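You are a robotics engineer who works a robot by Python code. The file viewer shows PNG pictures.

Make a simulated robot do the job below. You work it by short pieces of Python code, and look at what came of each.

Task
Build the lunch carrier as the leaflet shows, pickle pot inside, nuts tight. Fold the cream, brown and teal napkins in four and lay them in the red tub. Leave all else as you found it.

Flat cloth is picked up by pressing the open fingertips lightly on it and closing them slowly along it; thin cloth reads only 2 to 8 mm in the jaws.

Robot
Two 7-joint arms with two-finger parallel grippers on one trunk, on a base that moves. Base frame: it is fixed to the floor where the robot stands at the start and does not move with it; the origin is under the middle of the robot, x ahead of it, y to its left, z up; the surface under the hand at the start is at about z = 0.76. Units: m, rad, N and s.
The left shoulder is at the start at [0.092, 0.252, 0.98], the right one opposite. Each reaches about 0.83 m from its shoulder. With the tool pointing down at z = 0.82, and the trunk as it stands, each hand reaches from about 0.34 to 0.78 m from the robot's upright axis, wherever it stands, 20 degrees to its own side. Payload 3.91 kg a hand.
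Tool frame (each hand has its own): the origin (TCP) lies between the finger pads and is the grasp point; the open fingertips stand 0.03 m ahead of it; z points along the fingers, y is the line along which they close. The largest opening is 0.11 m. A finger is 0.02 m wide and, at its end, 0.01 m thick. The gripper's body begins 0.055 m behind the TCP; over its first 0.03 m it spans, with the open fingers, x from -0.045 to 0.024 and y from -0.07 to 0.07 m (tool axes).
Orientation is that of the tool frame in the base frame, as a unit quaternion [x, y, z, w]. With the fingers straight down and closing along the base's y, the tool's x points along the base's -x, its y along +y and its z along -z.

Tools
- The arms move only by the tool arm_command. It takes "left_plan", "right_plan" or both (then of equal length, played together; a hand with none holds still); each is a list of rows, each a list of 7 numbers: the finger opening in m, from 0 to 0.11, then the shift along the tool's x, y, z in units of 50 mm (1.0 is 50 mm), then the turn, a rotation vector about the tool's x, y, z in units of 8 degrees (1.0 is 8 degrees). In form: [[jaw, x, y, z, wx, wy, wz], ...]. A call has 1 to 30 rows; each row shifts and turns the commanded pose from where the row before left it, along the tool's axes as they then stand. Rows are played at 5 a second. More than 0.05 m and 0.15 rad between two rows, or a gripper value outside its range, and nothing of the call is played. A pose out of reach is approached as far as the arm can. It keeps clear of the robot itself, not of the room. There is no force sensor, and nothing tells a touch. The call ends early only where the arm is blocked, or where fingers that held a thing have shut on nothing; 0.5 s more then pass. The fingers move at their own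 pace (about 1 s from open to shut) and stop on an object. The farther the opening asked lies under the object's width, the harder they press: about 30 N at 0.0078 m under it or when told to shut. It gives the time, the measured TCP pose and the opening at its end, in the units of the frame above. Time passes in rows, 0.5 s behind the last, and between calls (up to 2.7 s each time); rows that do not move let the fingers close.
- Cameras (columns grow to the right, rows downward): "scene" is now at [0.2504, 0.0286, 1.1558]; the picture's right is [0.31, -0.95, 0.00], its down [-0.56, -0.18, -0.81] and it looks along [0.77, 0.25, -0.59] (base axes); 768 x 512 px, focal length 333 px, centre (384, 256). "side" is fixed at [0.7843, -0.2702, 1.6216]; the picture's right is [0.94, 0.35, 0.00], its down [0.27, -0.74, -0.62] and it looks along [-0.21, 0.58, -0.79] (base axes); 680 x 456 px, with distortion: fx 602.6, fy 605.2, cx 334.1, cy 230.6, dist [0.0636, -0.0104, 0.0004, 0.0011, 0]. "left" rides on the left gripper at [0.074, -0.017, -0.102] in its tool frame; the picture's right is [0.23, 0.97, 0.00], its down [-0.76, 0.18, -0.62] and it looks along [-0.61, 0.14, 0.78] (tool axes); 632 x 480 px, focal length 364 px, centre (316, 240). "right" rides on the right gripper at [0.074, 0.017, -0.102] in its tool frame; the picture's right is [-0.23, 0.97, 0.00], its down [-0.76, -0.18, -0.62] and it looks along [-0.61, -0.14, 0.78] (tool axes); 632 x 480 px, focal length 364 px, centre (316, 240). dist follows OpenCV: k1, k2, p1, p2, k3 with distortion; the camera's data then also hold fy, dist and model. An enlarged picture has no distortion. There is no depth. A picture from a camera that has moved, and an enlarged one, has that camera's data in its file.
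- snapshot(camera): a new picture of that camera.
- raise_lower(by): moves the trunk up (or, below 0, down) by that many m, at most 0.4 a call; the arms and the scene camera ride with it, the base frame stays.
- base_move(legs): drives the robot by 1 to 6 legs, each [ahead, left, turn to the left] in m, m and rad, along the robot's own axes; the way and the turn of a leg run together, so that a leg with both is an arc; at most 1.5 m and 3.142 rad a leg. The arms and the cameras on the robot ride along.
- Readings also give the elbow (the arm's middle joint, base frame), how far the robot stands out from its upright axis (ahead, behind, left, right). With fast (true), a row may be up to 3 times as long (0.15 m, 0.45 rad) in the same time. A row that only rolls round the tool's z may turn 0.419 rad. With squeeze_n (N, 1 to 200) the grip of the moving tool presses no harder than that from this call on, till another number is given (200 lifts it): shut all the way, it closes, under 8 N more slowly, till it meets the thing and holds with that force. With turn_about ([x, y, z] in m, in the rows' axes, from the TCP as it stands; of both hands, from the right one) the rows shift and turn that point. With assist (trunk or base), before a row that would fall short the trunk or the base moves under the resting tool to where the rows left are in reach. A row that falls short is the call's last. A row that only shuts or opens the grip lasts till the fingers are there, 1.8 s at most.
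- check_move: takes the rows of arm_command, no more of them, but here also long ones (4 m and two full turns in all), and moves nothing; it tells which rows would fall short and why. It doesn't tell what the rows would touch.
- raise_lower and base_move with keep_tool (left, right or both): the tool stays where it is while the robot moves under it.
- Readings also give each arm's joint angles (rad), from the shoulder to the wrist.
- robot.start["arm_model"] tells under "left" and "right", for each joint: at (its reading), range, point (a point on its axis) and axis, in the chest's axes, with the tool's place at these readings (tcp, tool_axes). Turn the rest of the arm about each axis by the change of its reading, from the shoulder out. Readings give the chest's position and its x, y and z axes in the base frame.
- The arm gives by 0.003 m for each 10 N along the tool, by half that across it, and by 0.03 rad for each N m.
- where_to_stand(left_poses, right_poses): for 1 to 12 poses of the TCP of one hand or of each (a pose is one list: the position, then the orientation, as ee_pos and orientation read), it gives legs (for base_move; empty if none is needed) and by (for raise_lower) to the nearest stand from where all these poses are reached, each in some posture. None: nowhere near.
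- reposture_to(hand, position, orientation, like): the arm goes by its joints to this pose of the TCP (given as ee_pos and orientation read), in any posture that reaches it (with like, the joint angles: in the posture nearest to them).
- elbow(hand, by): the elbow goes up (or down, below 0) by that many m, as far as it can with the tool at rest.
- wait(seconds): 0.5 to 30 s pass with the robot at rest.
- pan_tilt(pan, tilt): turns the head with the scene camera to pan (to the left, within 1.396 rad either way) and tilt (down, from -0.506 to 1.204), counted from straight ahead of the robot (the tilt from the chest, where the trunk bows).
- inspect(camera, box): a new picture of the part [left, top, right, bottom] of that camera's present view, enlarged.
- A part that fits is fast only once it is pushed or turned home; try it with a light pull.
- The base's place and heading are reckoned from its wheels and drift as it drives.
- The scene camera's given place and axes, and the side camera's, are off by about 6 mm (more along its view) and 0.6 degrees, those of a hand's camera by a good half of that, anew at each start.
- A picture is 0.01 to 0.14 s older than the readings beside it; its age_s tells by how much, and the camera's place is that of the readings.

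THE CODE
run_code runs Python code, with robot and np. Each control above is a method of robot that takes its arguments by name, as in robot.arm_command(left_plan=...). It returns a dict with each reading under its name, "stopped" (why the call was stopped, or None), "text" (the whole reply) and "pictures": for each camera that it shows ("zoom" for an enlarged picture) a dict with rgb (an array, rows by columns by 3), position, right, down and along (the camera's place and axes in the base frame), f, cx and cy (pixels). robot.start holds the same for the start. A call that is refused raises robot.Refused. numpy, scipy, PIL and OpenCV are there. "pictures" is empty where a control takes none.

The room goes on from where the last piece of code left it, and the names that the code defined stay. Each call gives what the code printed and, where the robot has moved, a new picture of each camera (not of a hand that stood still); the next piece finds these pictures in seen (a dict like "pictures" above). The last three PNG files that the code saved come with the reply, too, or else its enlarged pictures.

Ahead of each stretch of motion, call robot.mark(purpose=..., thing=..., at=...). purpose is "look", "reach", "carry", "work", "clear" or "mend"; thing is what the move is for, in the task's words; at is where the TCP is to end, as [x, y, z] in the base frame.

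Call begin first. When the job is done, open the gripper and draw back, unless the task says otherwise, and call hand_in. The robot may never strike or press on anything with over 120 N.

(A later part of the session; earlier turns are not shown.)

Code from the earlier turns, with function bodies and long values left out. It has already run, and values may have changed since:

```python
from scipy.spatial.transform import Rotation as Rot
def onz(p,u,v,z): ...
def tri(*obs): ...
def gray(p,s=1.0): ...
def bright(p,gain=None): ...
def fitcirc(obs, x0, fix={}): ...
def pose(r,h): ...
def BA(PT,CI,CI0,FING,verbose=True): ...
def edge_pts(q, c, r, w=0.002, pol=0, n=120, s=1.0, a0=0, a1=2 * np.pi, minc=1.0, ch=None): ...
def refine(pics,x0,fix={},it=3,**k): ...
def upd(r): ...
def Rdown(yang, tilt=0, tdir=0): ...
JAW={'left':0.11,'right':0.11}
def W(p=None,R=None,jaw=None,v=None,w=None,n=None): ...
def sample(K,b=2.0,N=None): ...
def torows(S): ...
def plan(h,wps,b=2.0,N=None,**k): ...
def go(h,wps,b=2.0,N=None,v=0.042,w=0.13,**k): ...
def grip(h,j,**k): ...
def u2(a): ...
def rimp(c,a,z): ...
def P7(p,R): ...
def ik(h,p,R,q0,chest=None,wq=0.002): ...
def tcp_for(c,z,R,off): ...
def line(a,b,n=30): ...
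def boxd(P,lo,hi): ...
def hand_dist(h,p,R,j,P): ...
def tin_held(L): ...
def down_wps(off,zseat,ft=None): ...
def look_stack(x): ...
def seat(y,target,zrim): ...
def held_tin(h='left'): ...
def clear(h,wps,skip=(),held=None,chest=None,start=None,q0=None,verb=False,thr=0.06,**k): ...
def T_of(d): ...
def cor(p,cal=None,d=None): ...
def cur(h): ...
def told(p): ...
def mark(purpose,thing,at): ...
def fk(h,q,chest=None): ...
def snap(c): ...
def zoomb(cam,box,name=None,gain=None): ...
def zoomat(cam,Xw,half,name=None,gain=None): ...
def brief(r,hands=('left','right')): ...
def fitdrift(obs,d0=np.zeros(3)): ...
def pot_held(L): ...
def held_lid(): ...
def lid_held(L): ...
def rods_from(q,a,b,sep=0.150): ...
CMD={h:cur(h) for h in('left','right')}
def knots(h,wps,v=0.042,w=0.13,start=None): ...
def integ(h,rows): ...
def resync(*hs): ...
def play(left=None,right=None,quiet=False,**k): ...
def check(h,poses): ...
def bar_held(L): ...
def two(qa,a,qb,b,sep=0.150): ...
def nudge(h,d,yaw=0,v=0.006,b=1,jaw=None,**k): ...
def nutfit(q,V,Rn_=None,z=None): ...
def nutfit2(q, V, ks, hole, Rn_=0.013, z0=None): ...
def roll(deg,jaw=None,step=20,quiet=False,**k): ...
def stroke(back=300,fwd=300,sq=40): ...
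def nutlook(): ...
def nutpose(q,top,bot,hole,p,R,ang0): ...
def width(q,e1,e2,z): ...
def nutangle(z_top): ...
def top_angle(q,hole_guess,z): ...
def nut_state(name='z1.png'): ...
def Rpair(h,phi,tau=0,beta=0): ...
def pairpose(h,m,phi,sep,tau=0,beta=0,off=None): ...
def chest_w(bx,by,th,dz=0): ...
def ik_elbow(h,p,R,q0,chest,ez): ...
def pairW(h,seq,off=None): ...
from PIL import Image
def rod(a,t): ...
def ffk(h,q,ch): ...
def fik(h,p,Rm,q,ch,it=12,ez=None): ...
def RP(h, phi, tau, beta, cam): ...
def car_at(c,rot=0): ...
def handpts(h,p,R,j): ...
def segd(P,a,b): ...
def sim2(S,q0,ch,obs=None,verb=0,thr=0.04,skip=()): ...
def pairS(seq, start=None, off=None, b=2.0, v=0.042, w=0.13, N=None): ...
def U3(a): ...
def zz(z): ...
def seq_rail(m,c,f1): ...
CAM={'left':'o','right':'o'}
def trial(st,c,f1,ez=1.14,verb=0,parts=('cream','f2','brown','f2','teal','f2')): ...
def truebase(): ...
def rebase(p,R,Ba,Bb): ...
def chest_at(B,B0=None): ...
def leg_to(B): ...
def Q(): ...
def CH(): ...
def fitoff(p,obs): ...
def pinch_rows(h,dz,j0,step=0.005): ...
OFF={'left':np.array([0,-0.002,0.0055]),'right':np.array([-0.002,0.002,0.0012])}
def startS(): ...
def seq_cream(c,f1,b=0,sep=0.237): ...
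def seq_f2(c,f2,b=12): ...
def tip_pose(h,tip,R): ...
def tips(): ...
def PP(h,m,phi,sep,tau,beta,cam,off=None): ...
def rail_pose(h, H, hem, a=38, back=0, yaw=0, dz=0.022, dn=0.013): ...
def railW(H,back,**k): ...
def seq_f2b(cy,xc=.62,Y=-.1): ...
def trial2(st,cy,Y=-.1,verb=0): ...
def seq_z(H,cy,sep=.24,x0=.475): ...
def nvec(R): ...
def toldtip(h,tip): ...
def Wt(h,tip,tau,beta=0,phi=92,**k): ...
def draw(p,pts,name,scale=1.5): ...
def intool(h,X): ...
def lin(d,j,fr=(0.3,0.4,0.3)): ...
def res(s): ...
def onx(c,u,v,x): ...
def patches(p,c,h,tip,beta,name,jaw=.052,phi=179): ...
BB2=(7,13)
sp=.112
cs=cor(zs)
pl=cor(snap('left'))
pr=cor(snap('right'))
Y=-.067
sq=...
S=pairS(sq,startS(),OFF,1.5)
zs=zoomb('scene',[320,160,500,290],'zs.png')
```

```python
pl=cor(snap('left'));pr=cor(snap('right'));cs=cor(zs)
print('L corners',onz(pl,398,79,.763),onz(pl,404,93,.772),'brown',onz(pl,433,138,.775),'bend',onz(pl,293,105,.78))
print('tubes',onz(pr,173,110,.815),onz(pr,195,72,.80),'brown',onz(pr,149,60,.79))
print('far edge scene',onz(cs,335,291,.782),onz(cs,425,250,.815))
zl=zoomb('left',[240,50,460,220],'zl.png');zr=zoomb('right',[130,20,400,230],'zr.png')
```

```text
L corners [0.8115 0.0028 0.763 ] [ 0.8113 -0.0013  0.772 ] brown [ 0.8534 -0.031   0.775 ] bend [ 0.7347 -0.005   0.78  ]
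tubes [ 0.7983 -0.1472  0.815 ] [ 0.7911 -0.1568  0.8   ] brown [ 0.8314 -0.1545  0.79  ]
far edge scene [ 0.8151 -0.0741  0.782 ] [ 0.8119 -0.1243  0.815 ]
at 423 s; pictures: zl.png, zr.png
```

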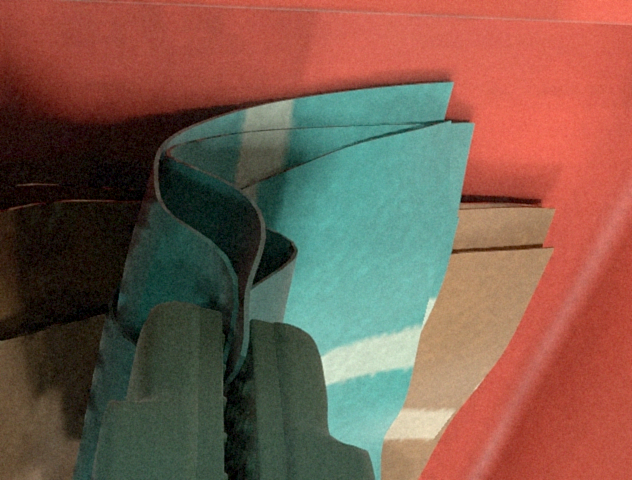

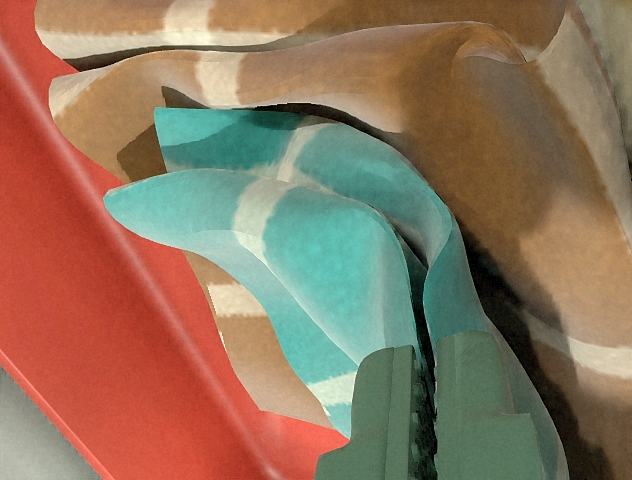

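```python
sq=[((.765,Y,.868),92,sp,42,BB2,dict(v=.035)),((.805,Y,.912),92,sp,54,BB2,dict(v=.035)),((.835,Y,.918),92,sp,58,BB2,dict(v=.025)),((.851,Y,.912),92,sp,58,BB2,dict(v=.018)),((.849,Y,.895),92,sp,58,BB2,dict(v=.015))]
S=pairS(sq,startS(),OFF,1.0)
q=sim2(S,Q(),CH())
mark('mend','teal napkin',list(map(float,S['left'][-1][0])))
r=play(left=torows(S['left']),right=torows(S['right']))
zs=zoomb('scene',[320,160,500,290],'zs.png')
```

```text
8 rows {'l:tub': (0.038, 0, 'f'), 'r:tub': (0.033, 0, 'f')}
t=424.9 stopped=None
 left p=[ 0.8222 -0.0105  0.9161] yang=1.7 z=[ 0.846 -0.092 -0.526] w=0.0025
   q=[1.913, -0.054, -1.791, 0.805, 0.63, -0.707, -0.218] elbow=[0.43, 0.203, 1.0871]
 right p=[ 0.8249 -0.1295  0.912 ] yang=-177.7 z=[ 0.818  0.256 -0.516] w=0.0027
   q=[1.874, 0.468, -1.681, 1.222, 0.586, -0.581, -0.323] elbow=[0.4449, -0.378, 1.081]
   meas-cmd mm [ 0.6 -0.2 -0.2] rot [ 0.002 -0.001 -0.001]
   meas-cmd mm [ 0.4 -0.9  0.3] rot [-0.001 -0.001  0.004]
at 425 s; pictures: scene, right, left, side, zs.png
```

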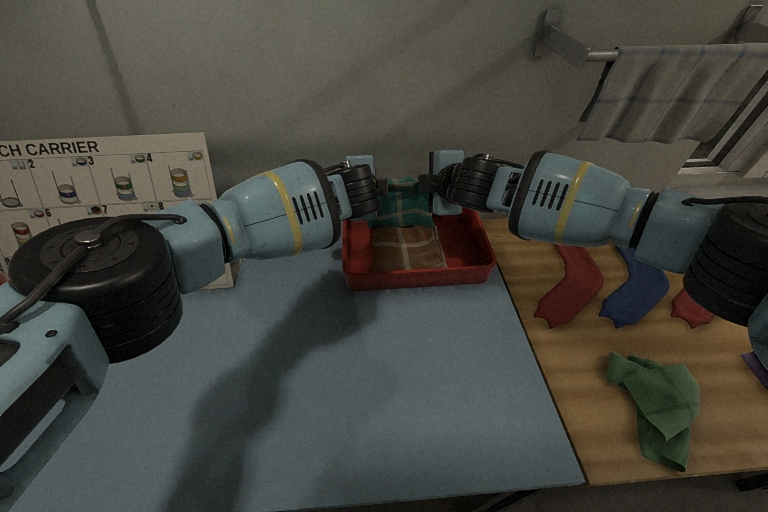

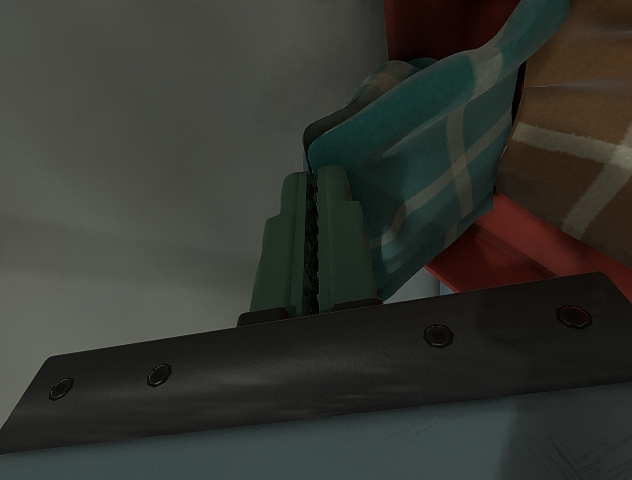

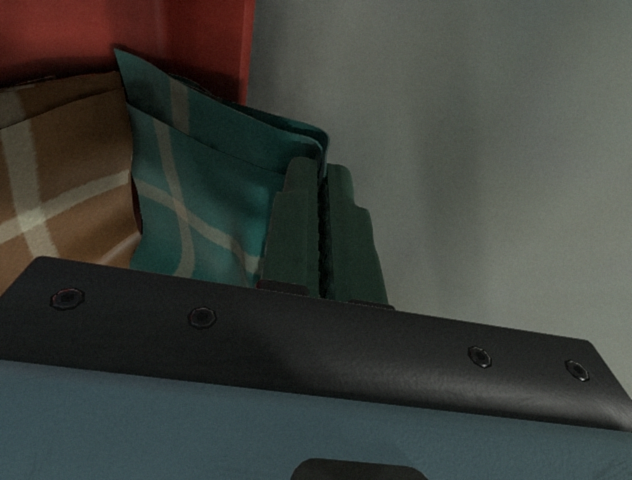

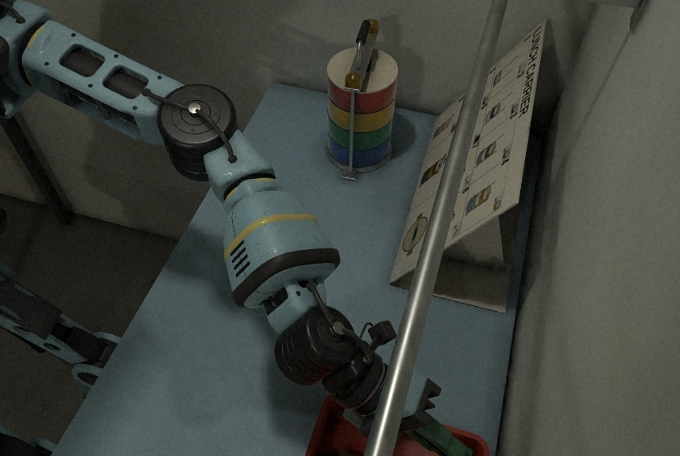

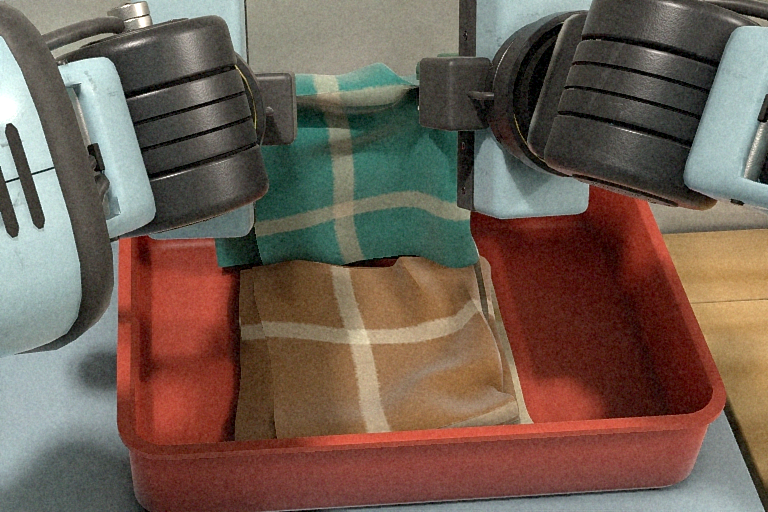

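```python
sq=[((.829,Y,.883),92,sp,56,BB2,dict(v=.02)),((.80,Y,.862),92,sp,50,BB2,dict(v=.022)),((.774,Y,.842),92,sp,43,BB2,dict(v=.022)),((.752,Y,.824),92,sp,37,BB2,dict(v=.02)),((.735,Y,.812),92,sp,33,BB2,dict(v=.016))]
S=pairS(sq,startS(),OFF,1.5)
q=sim2(S,Q(),CH())
mark('carry','teal napkin',list(map(float,S['left'][-1][0])))
r=play(left=torows(S['left']),right=torows(S['right']))
zs=zoomb('scene',[320,160,500,290],'zs.png');zl=zoomb('left',[220,30,480,240],'zl.png');zr=zoomb('right',[110,10,400,230],'zr.png')
```

```text
8 rows {'l:tub': (0.028, 6, 'body'), 'r:tub': (0.023, 5, 'body')}
t=428.0 stopped=None
 left p=[ 0.718  -0.0094  0.8418] yang=1.9 z=[ 0.543 -0.109 -0.833] w=0.0025
   q=[1.883, 0.082, -1.766, 1.129, 1.002, -0.956, -0.339] elbow=[0.429, 0.247, 1.0789]
 right p=[ 0.7199 -0.1292  0.8383] yang=-177.8 z=[ 0.521  0.242 -0.819] w=0.0027
   q=[1.887, 0.552, -1.77, 1.457, 1.026, -0.794, -0.449] elbow=[0.4351, -0.404, 1.0848]
   meas-cmd mm [ 1.3  0.5 -0.7] rot [-0.004  0.002 -0.004]
   meas-cmd mm [ 0.6 -1.   0.6] rot [-0.003  0.001  0.002]
at 428 s; pictures: scene, right, left, side, zs.png, zl.png, zr.png
```

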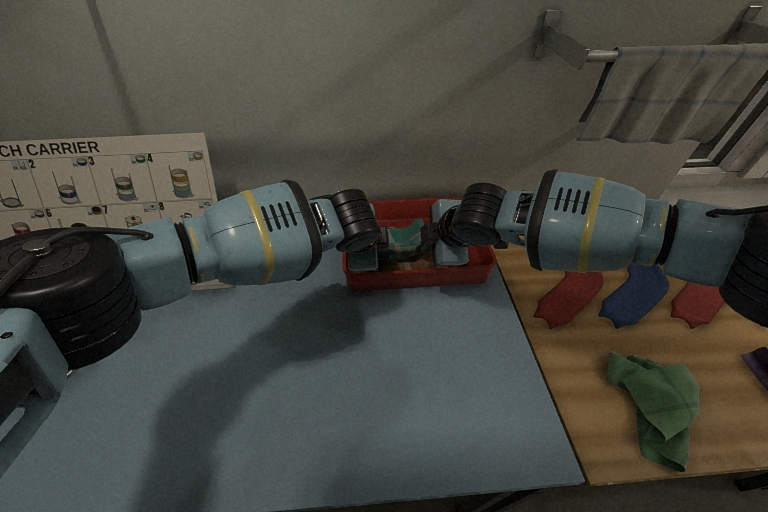

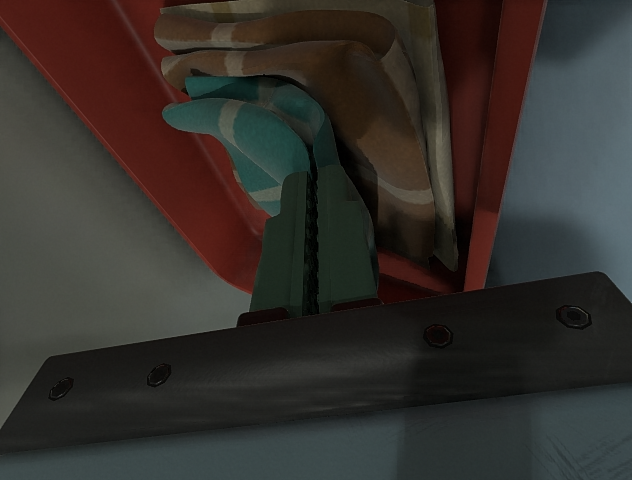

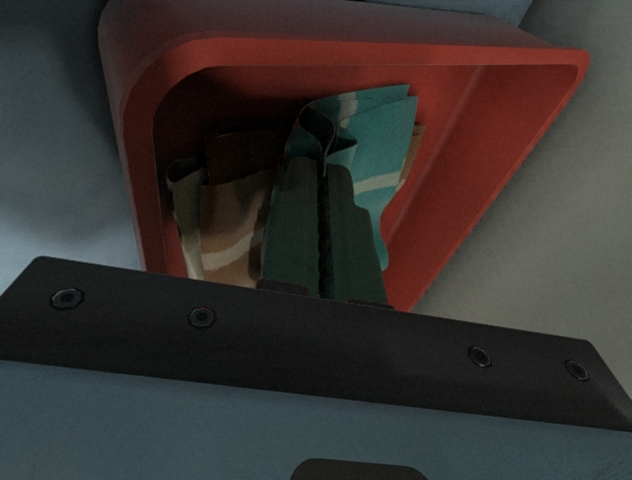

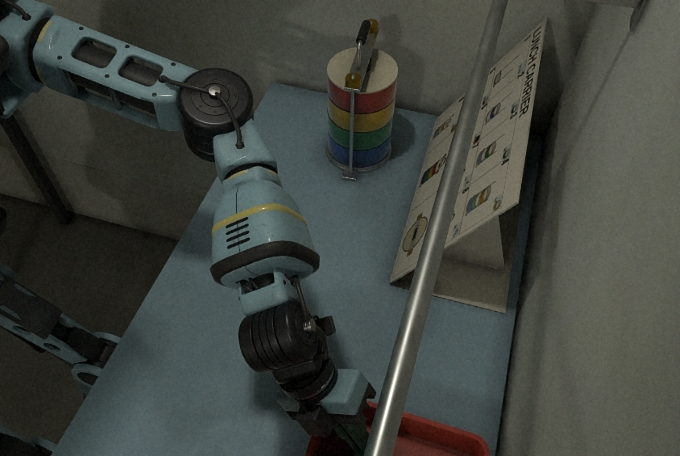

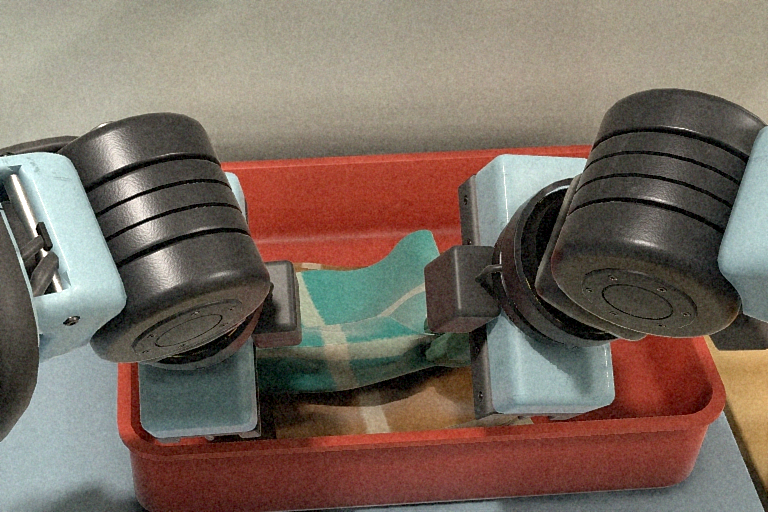

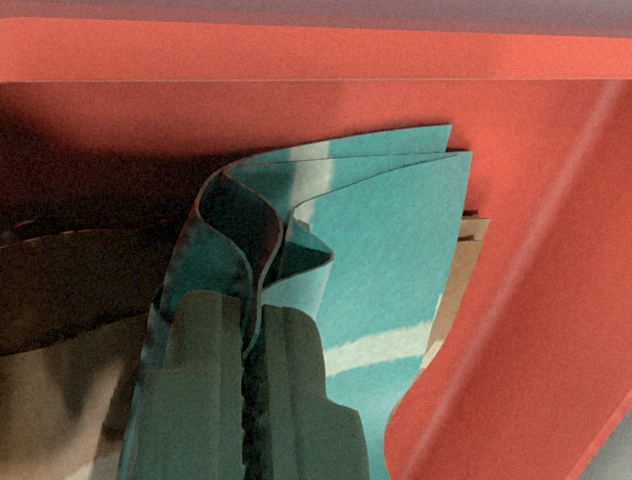

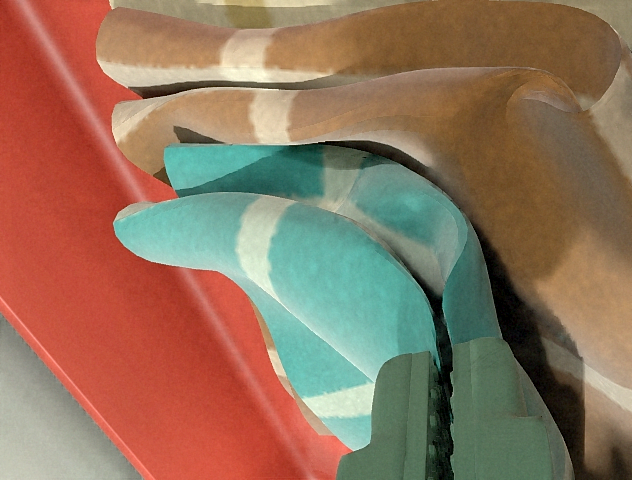

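```python
pl=cor(snap('left'));pr=cor(snap('right'))
print('corners',onz(pl,408,84,.763),onz(pl,417,97,.772),'rim',onz(pr,484,150,.828),onz(pl,155,150,.828))
S1=pairS([((.722,Y,.812),92,sp,30,BB2,dict(n=2))],startS(),OFF,0.5)
sim2(S1,Q(),CH())
st={h:(S1[h][-1][0],S1[h][-1][1],.02) for h in CAM}
S2=pairS([((.706,Y,.845),92,sp,30,BB2,dict(jaw=.02,v=.02)),((.68,Y,.90),92,.14,38,BB2,dict(jaw=.02,v=.035)),((.65,Y,.95),92,.24,50,(4,6),dict(jaw=.02))],st,OFF,1.5)
sim2(S2,Q(),CH())
```

```text
corners [0.8287 0.0015 0.763 ] [ 0.8302 -0.0019  0.772 ] rim [ 0.6743 -0.1707  0.828 ] [0.6701 0.0144 0.828 ]
3 rows {'l:tub': (0.03, 3, 'f'), 'r:tub': (0.025, 3, 'f')}
7 rows {'l:tub': (0.02, 0, 'f'), 'r:tub': (0.015, 0, 'f')}
at 428 s; pictures: none, as the robot has not moved
```

```python
mark('carry','teal napkin',list(map(float,S1['left'][-1][0])))
r=play(left=torows(S1['left']),right=torows(S1['right']),quiet=True)
mark('clear','teal napkin',list(map(float,S2['left'][-1][0])))
op=[[.02,0,0,0,0,0,0]]
r=play(left=op+torows(S2['left']),right=op+torows(S2['right']))
zs=zoomb('scene',[335,185,505,298],'zs.png')
```

```text
t=431.5 stopped=None
 left p=[0.6232 0.0523 0.9742] yang=2.0 z=[ 0.766 -0.04  -0.641] w=0.0196
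   q=[2.128, 0.415, -1.796, 1.934, 0.682, -1.304, 0.106] elbow=[0.4091, 0.356, 1.1589]
 right p=[ 0.6297 -0.1901  0.9703] yang=-177.9 z=[ 0.76   0.132 -0.636] w=0.0196
   q=[2.053, 0.895, -1.737, 2.143, 0.621, -1.154, -0.089] elbow=[0.3772, -0.5001, 1.1348]
   meas-cmd mm [ 0.4  0.1 -0.5] rot [ 0.002 -0.     0.002]
   meas-cmd mm [ 0.2 -1.2 -0.1] rot [-0.001 -0.004  0.002]
at 431 s; pictures: scene, right, left, side, zs.png
```

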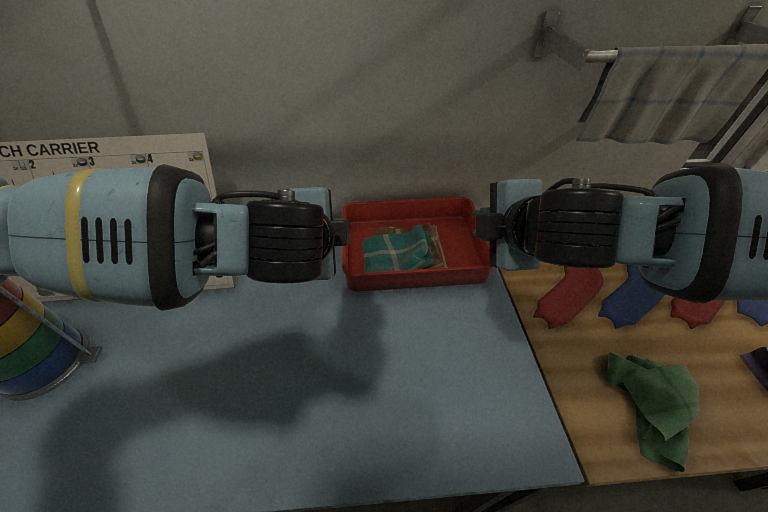

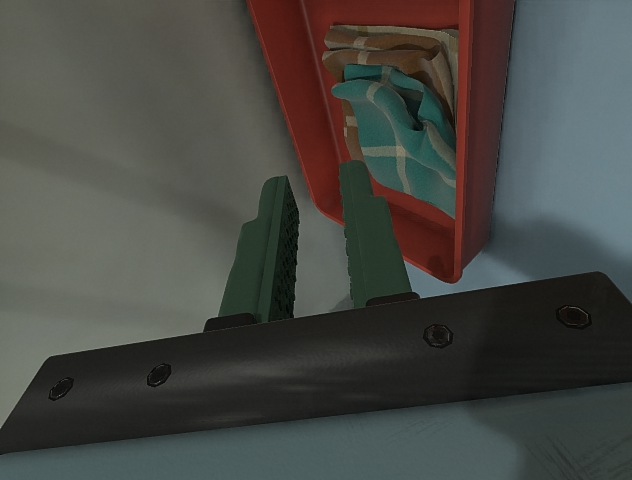

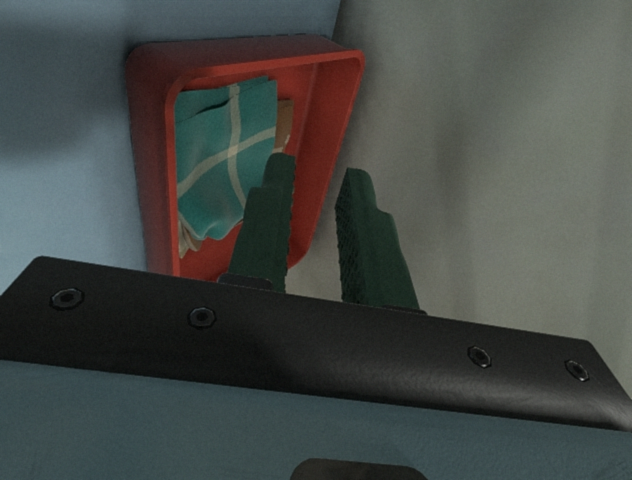

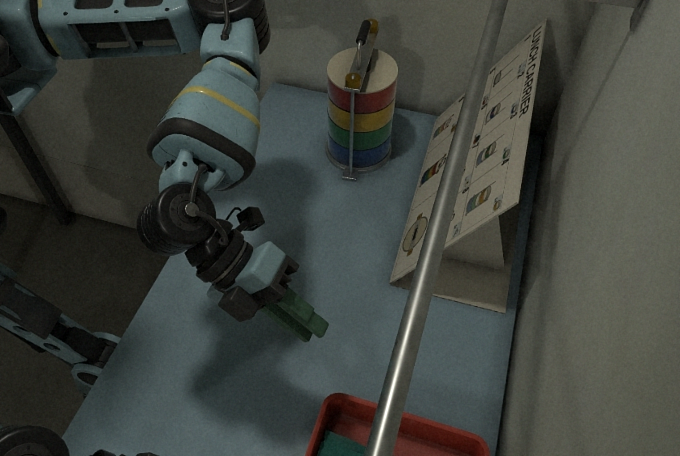

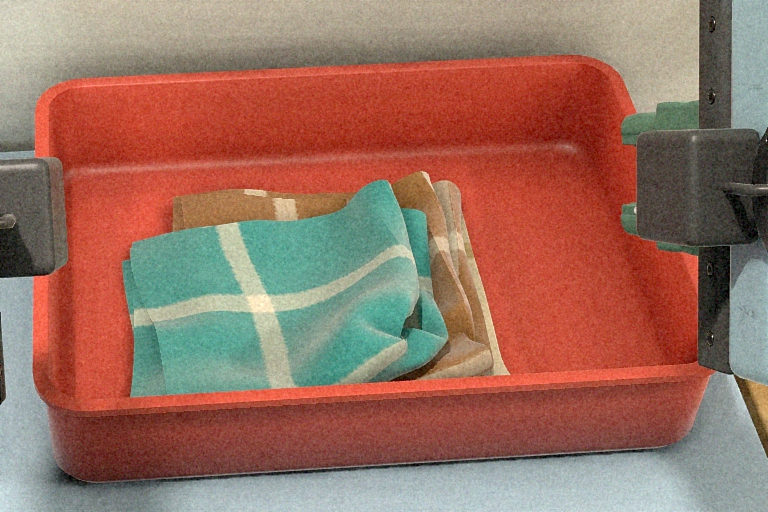

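```python
zr=zoomb('right',[290,10,490,230],'zr.png');zl=zoomb('left',[140,60,330,270],'zl.png');zs2=zoomb('scene',[385,215,455,280],'zs.png')
```

```text
at 431 s; pictures: zr.png, zl.png, zs.png
```

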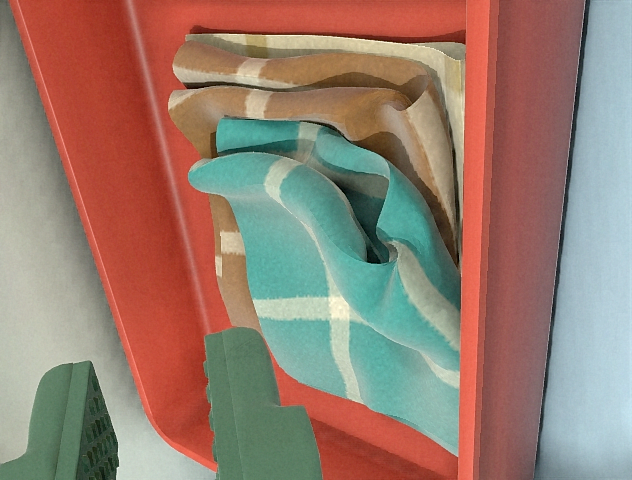

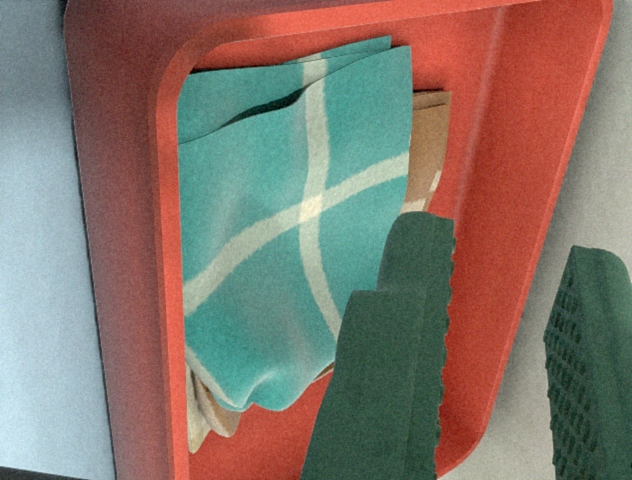

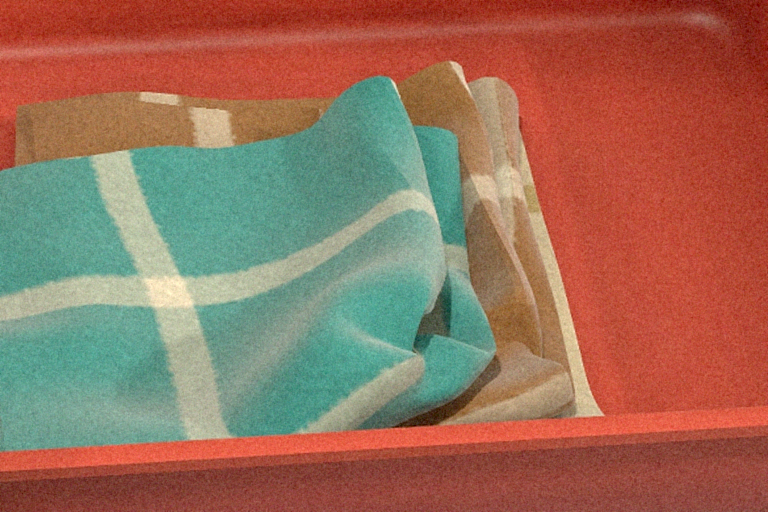

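```python
cr,cl,cs=cor(zr),cor(zl),cor(zs2)
for nm,obs in dict(notch=[(cr,392,245),(cs,418,357),(cl,245,405)],tubeend=[(cr,192,175),(cs,388,78)],tubestripe=[(cr,278,178),(cs,420,197)],cross=[(cr,340,308),(cs,168,291),(cl,312,207)],lowtube=[(cr,218,120),(cs,455,130)],lowcorner=[(cr,388,160),(cs,495,352)],brownend=[(cr,172,93),(cs,455,62)],brownnear=[(cr,425,92),(cs,570,375)]).items():
    X,e=tri(*obs);print(nm,np.round(X,3),e)
cs1=cor(zs)
for nm,obs in dict(c1=[(cl,390,36),(cs1,122,262)],c2=[(cl,411,46),(cs1,132,242)]).items():
    X,e=tri(*obs);print(nm,np.round(X,3),e)
```

```text
notch [ 0.709 -0.124  0.807] [0.0029, 0.0021, 0.0033]
tubeend [ 0.818 -0.126  0.802] [0.0034, 0.0034]
tubestripe [ 0.773 -0.131  0.796] [0.004, 0.004]
cross [ 0.764 -0.06   0.774] [0.0046, 0.0014, 0.0033]
lowtube [ 0.809 -0.146  0.789] [0.0029, 0.0029]
lowcorner [ 0.722 -0.146  0.79 ] [0.0018, 0.0018]
brownend [ 0.844 -0.15   0.784] [0.0037, 0.0037]
brownnear [ 0.715 -0.166  0.785] [0.0043, 0.0043]
c1 [0.804 0.009 0.769] [0.0011, 0.0011]
c2 [0.818 0.004 0.769] [0.0008, 0.0008]
at 431 s; pictures: none, as the robot has not moved
```

```python
wps=[Wt('right',(.745,-.145,.905),36,0,jaw=0.0),Wt('right',(.795,-.127,.835),27,0,jaw=0.0,v=.035),Wt('right',(.797,-.127,.780),25,0,jaw=0.0,v=.02)]
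rows1=plan('right',wps,1.5)
def rows2S(h,rows,st=None):
    p,R=st or CMD[h];out=[(p,R,JAW[h])]
    for r_ in rows:
        p=p+R.apply(np.array(r_[1:4])*.05);R=R*Rot.from_rotvec(np.array(r_[4:7])*np.radians(8));out.append((p,R,r_[0]))
    return out
SR=rows2S('right',rows1);SL=[(*CMD['left'],.02)]*len(SR)
sim2({'left':SL,'right':SR},Q(),CH())
print(np.round([s[0]+s[1].apply([0,0,.03]) for s in SR],3),[round(s[2],3) for s in SR])
```

```text
10 rows {'r:tub': (0.027, 10, 'body')}
[[ 0.652 -0.185  0.951]
 [ 0.667 -0.178  0.944]
 [ 0.696 -0.165  0.93 ]
 [ 0.726 -0.151  0.914]
 [ 0.75  -0.141  0.895]
 [ 0.768 -0.134  0.871]
 [ 0.785 -0.128  0.846]
 [ 0.793 -0.125  0.825]
 [ 0.794 -0.125  0.807]
 [ 0.795 -0.125  0.79 ]
 [ 0.795 -0.125  0.781]] [0.02, 0.017, 0.011, 0.004, 0.0, 0.0, 0.0, 0.0, 0.0, 0.0, 0.0]
at 431 s; pictures: none, as the robot has not moved
```

```python
for r_ in rows1: r_[0]=0.0
mark('work','teal napkin',list(map(float,SR[-1][0])))
r=play(right=rows1)
zs2=zoomb('scene',[350,200,480,290],'zs.png');zl=zoomb('left',[140,60,330,270],'zl.png')
```

```text
t=433.9 stopped=None
 right p=[ 0.783  -0.1266  0.8084] yang=-178.0 z=[ 0.423  0.014 -0.906] w=0.0000
   q=[1.833, 0.223, -1.705, 0.855, 1.206, -0.977, -0.756] elbow=[0.4569, -0.298, 1.0632]
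   meas-cmd mm [ 0.6 -1.2  0. ] rot [-0.001 -0.001 -0.   ]
at 434 s; pictures: scene, right, side, zs.png, zl.png
```

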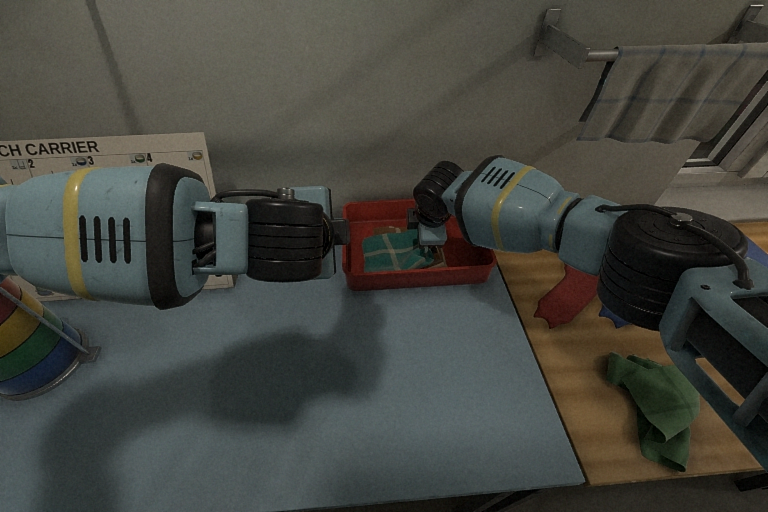

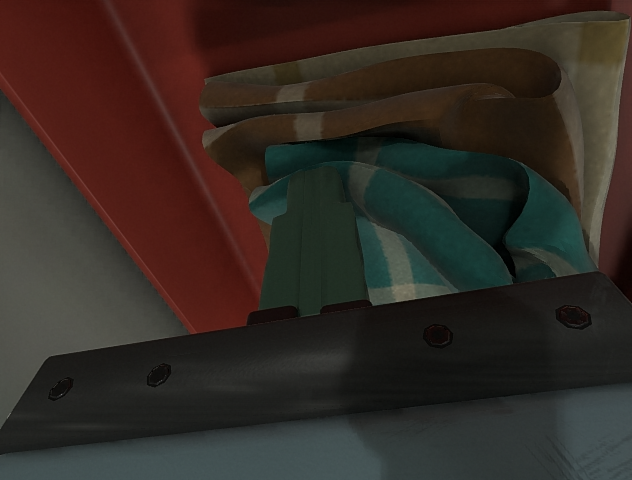

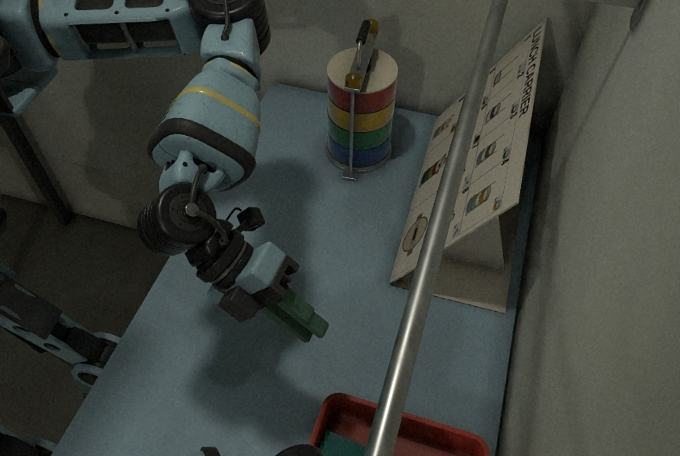

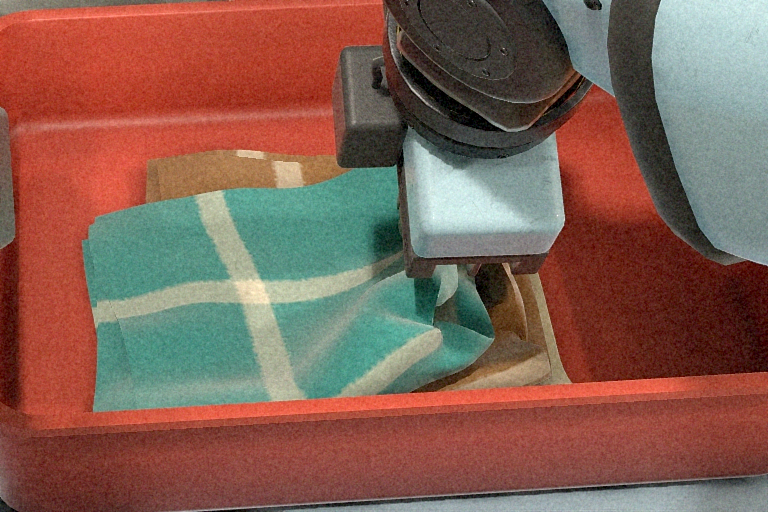

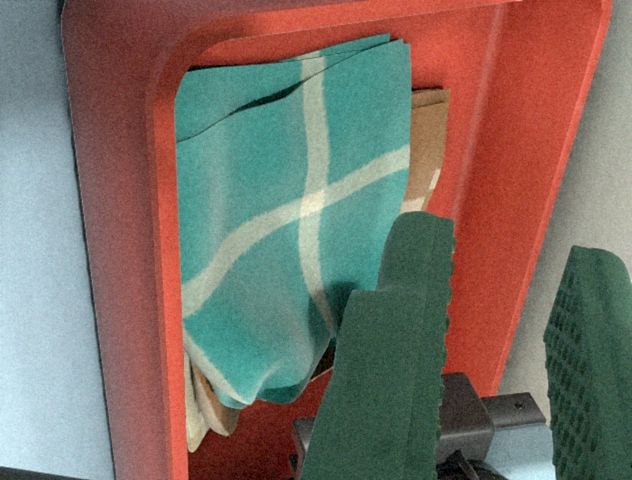

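```python
pr=cor(snap('right'));cs=cor(zs2);cl=cor(zl)
print(tri((pr,505,245),(cs,440,335),(cl,250,402)),tri((pr,527,172),(cs,495,338)))
a1=plan('right',[Wt('right',(.797,-.127,.774),25,0,jaw=0.0,n=1)],0.3,1)
SR=rows2S('right',a1)
st=(SR[-1][0],SR[-1][1],0.0)
K=knots('right',[Wt('right',(.788,-.127,.815),22,0,jaw=0.0,v=.03),Wt('right',(.75,-.127,.838),13,0,jaw=0.0,v=.03),Wt('right',(.724,-.128,.822),8,0,jaw=0.0,v=.022),Wt('right',(.714,-.129,.795),7,0,jaw=0.0,v=.018),Wt('right',(.713,-.129,.776),7,0,jaw=0.0,v=.014)],0.042,0.13,st)
S3=sample(K,1.0,None)
sim2({'left':[(*CMD['left'],.02)]*len(S3),'right':S3},Q(),CH())
print(np.round([s[0]+s[1].apply([0,0,.03]) for s in S3],3))
```

```text
(array([ 0.7203, -0.1278,  0.8019]), [0.0045, 0.0047, 0.005]) (array([ 0.7222, -0.146 ,  0.7924]), [0.0, 0.0])
8 rows {'r:tub': (0.022, 8, 'f')}
[[ 0.795 -0.125  0.775]
 [ 0.791 -0.125  0.793]
 [ 0.78  -0.125  0.818]
 [ 0.755 -0.125  0.834]
 [ 0.733 -0.126  0.83 ]
 [ 0.72  -0.126  0.816]
 [ 0.714 -0.127  0.8  ]
 [ 0.711 -0.127  0.786]
 [ 0.711 -0.127  0.777]]
at 434 s; pictures: none, as the robot has not moved
```

```python
mark('work','teal napkin',list(map(float,S3[-1][0])))
r=play(right=a1+torows(S3))
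zs2=zoomb('scene',[350,200,480,290],'zs.png');zl=zoomb('left',[140,60,330,270],'zl.png')
```

```text
t=436.1 stopped=None
 right p=[ 0.7077 -0.1278  0.8079] yang=-177.7 z=[ 0.127  0.002 -0.992] w=0.0000
   q=[1.852, 0.298, -1.693, 1.033, 1.41, -1.239, -0.768] elbow=[0.4562, -0.3229, 1.0721]
   meas-cmd mm [ 0.3 -0.7  0.9] rot [-0.002 -0.005  0.004]
at 436 s; pictures: scene, right, side, zs.png, zl.png
```

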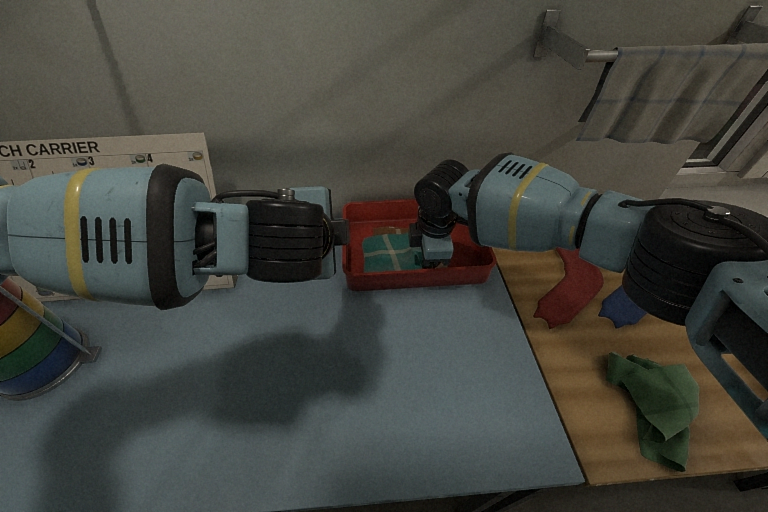

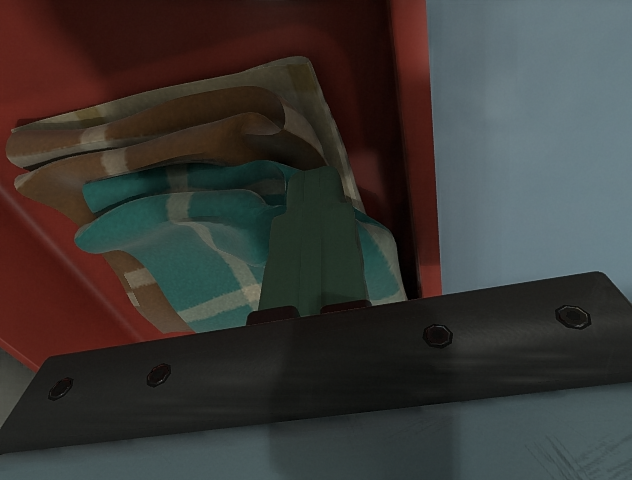

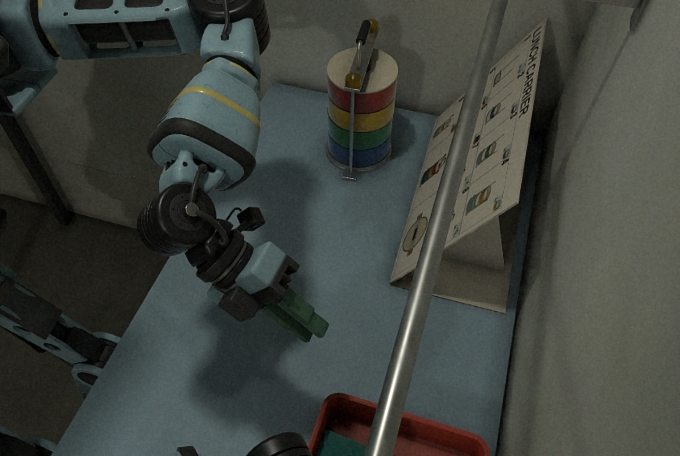

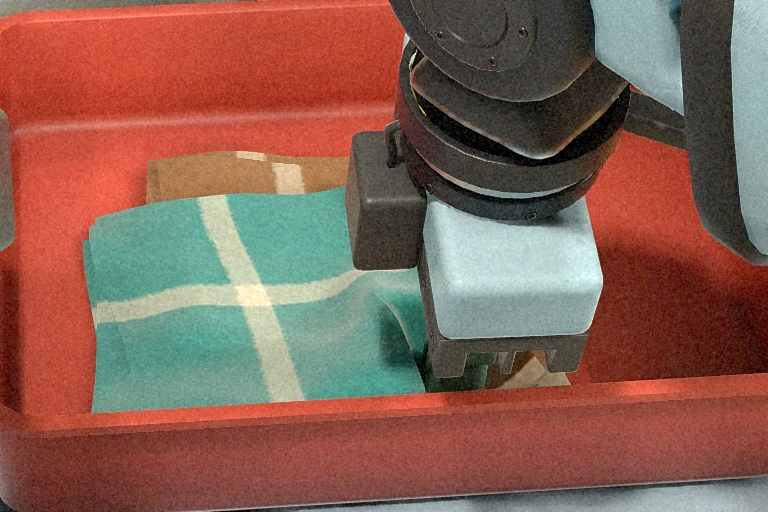

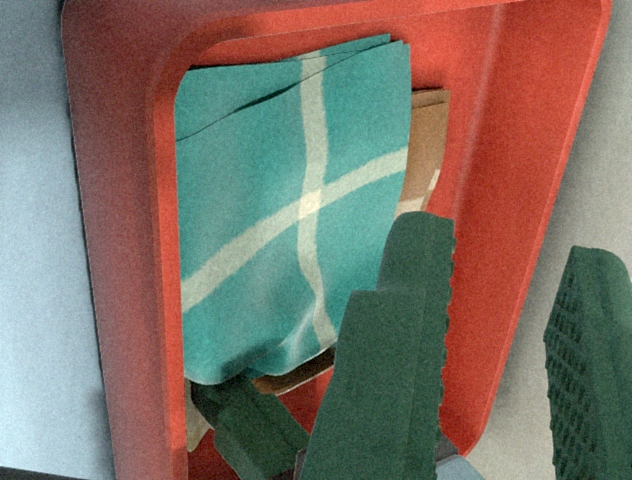

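```python
a1=plan('right',[Wt('right',(.713,-.129,.773),7,0,jaw=0.0,n=1)],0.3,1)
SR=rows2S('right',a1);st=(SR[-1][0],SR[-1][1],0.0)
K=knots('right',[Wt('right',(.713,-.129,.82),7,0,jaw=0.0,v=.025),Wt('right',(.70,-.135,.875),12,0,jaw=0.0,v=.035),Wt('right',(.655,-.165,.945),28,3,jaw=0.06),Wt('right',(.60,-.19,.985),36,5,jaw=0.06)],0.042,0.13,st)
S3=sample(K,1.5,None);rr=torows(S3)
for i,r_ in enumerate(rr): r_[0]=0.0 if S3[i+1][0][2]<.90 else 0.06
n=len(rr)+1
ll=plan('left',[Wt('left',(.60,.10,.985),38,4,jaw=0.06)],1.0,5)
for r_ in ll: r_[0]=.06
ll=[[.02,0,0,0,0,0,0]]*(n-len(ll))+ll
SL=rows2S('left',ll);SR=rows2S('right',a1+rr)
sim2({'left':SL,'right':SR},Q(),CH())
mark('clear','teal napkin',list(map(float,SR[-1][0])))
r=play(left=ll,right=a1+rr)
zs=zoomb('scene',[335,185,505,298],'zs.png')
```

```text
10 rows {'r:tub': (0.022, 1, 'f')}
t=438.6 stopped=None
 left p=[0.5819 0.0999 1.0138] yang=1.8 z=[ 0.617 -0.049 -0.785] w=0.0595
   q=[2.227, 0.586, -1.702, 2.059, 1.035, -1.339, -0.056] elbow=[0.379, 0.407, 1.1878]
 right p=[ 0.5812 -0.1926  1.0105] yang=-177.9 z=[ 0.584  0.109 -0.805] w=0.0604
   q=[2.166, 0.915, -1.627, 2.204, 1.065, -1.325, -0.211] elbow=[0.371, -0.5051, 1.1641]
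   meas-cmd mm [ 0.4  0.4 -0.3] rot [ 0.001 -0.002 -0.003]
   meas-cmd mm [ 0.6 -1.4  0.1] rot [-0.    -0.002  0.002]
at 439 s; pictures: scene, right, left, side, zs.png
```

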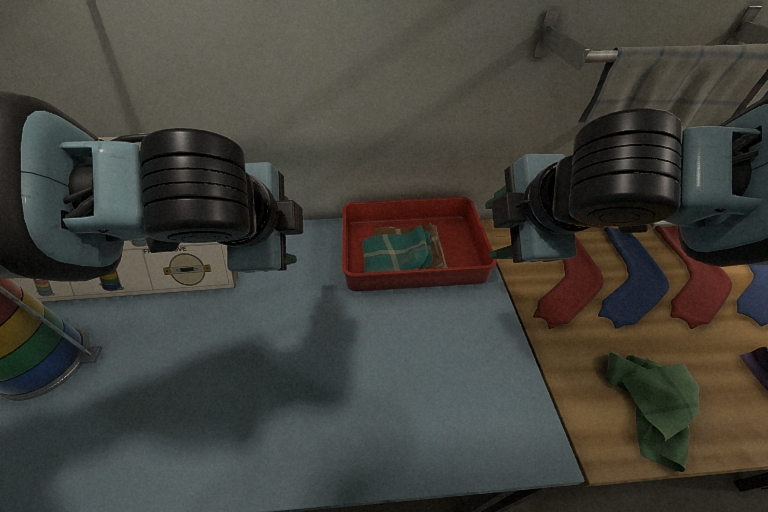

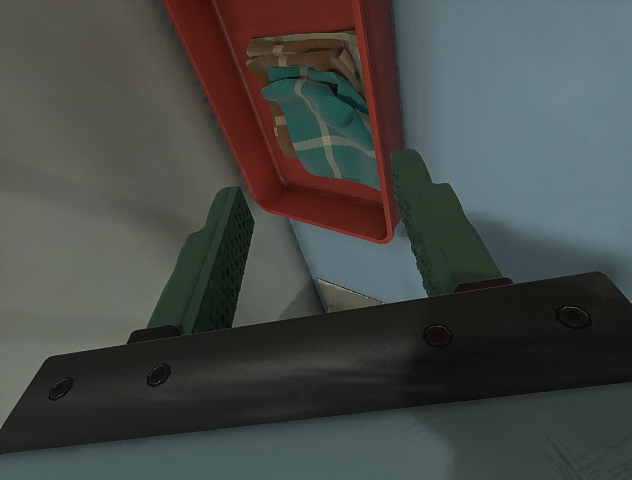

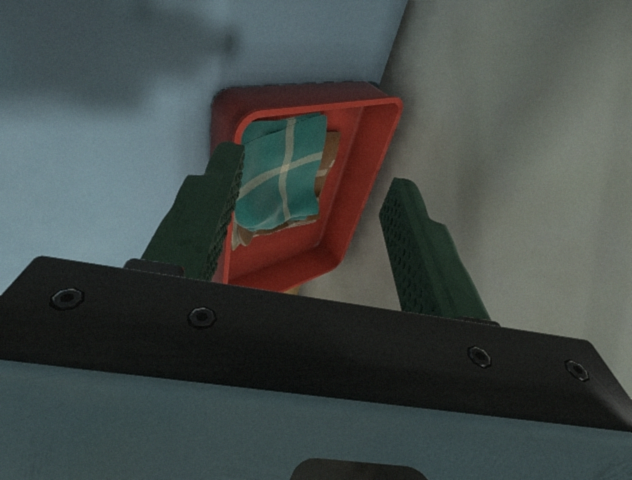

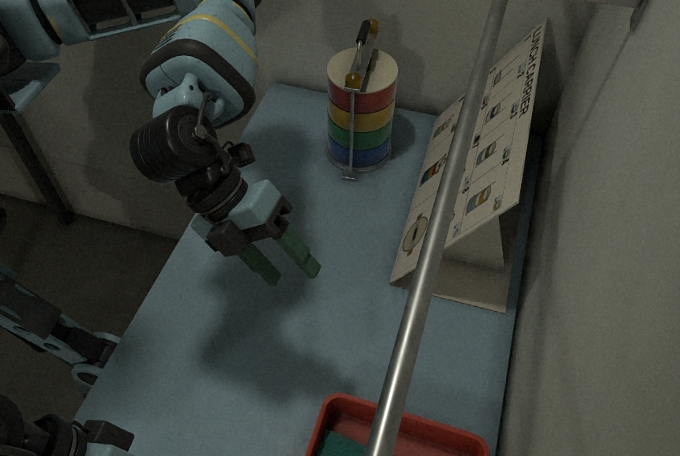

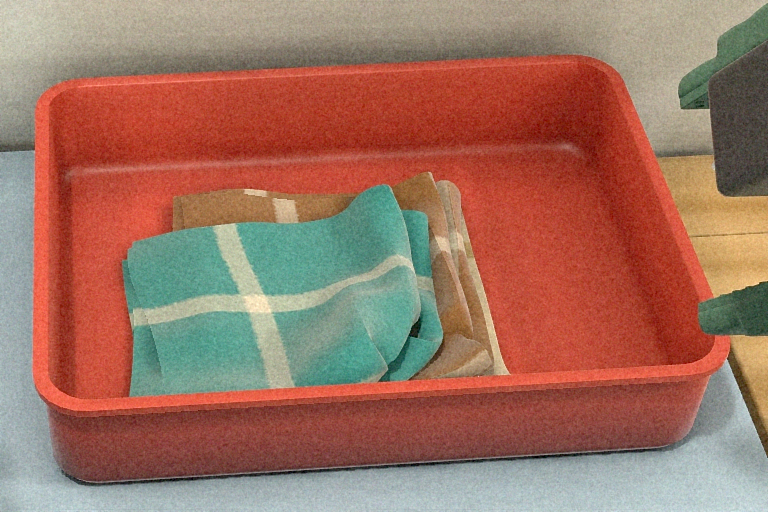

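```python
zr=zoomb('right',[230,20,400,200],'zr.png');zl=zoomb('left',[210,95,360,260],'zl.png');zd=zoomb('side',[300,5,430,190],'zd.png')
```

```text
at 439 s; pictures: zr.png, zl.png, zd.png
```

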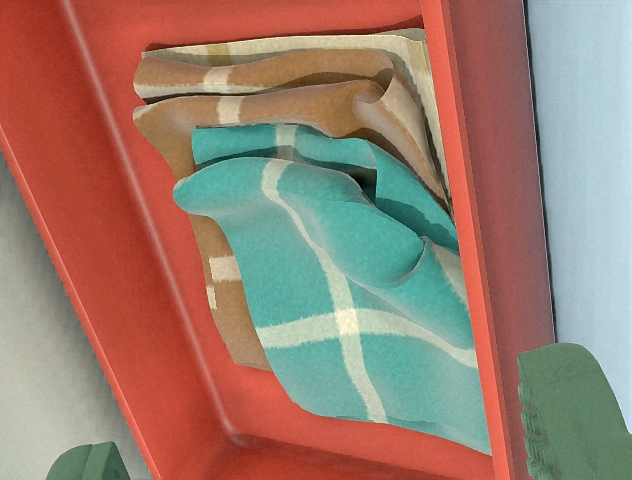

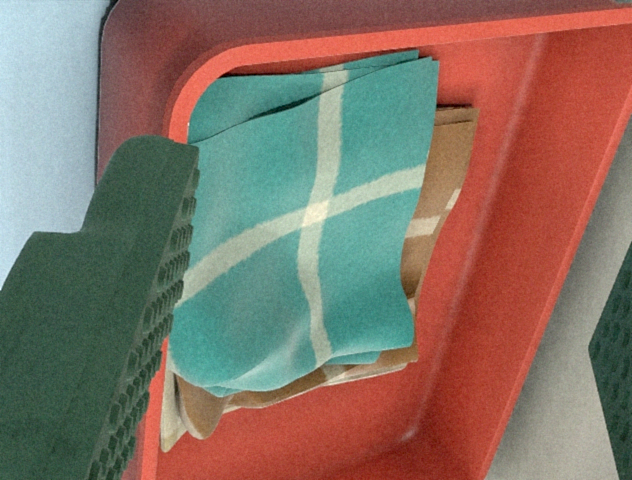

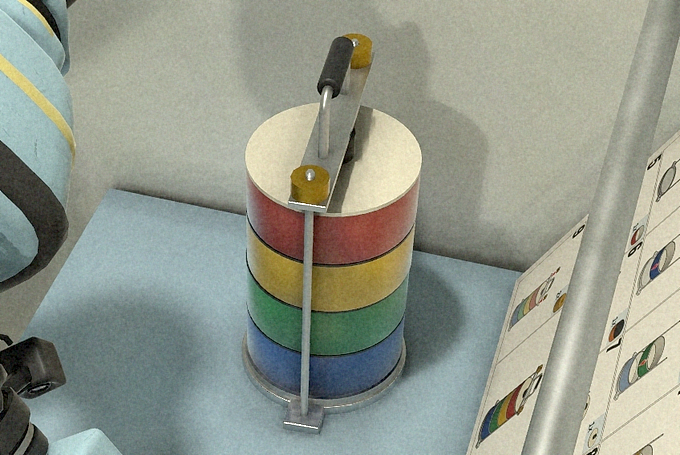

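```python
a0=robot.start['pictures']['side'];a1_=snap('side')
Image.fromarray(np.hstack([bright(a0),bright(a1_)])).save('cmp.png')
cr,cl,cs=cor(zr),cor(zl),cor(zs)
for nm,obs in dict(tubeend=[(cr,176,192),(cs,386,186),(cl,414,345)],cross=[(cr,347,321),(cs,257,305),(cl,316,213)],c1=[(cl,417,51),(cs,122,262)],c2=[(cl,438,60),(cs,131,242)]).items():
    X,e=tri(*obs);print(nm,np.round(X,3),e)
```

```text
tubeend [ 0.819 -0.125  0.8  ] [0.0041, 0.0012, 0.0033]
cross [ 0.764 -0.058  0.774] [0.0031, 0.0007, 0.0024]
c1 [0.806 0.009 0.767] [0.0007, 0.0007]
c2 [0.819 0.004 0.767] [0.0002, 0.0002]
at 439 s; pictures: cmp.png
```

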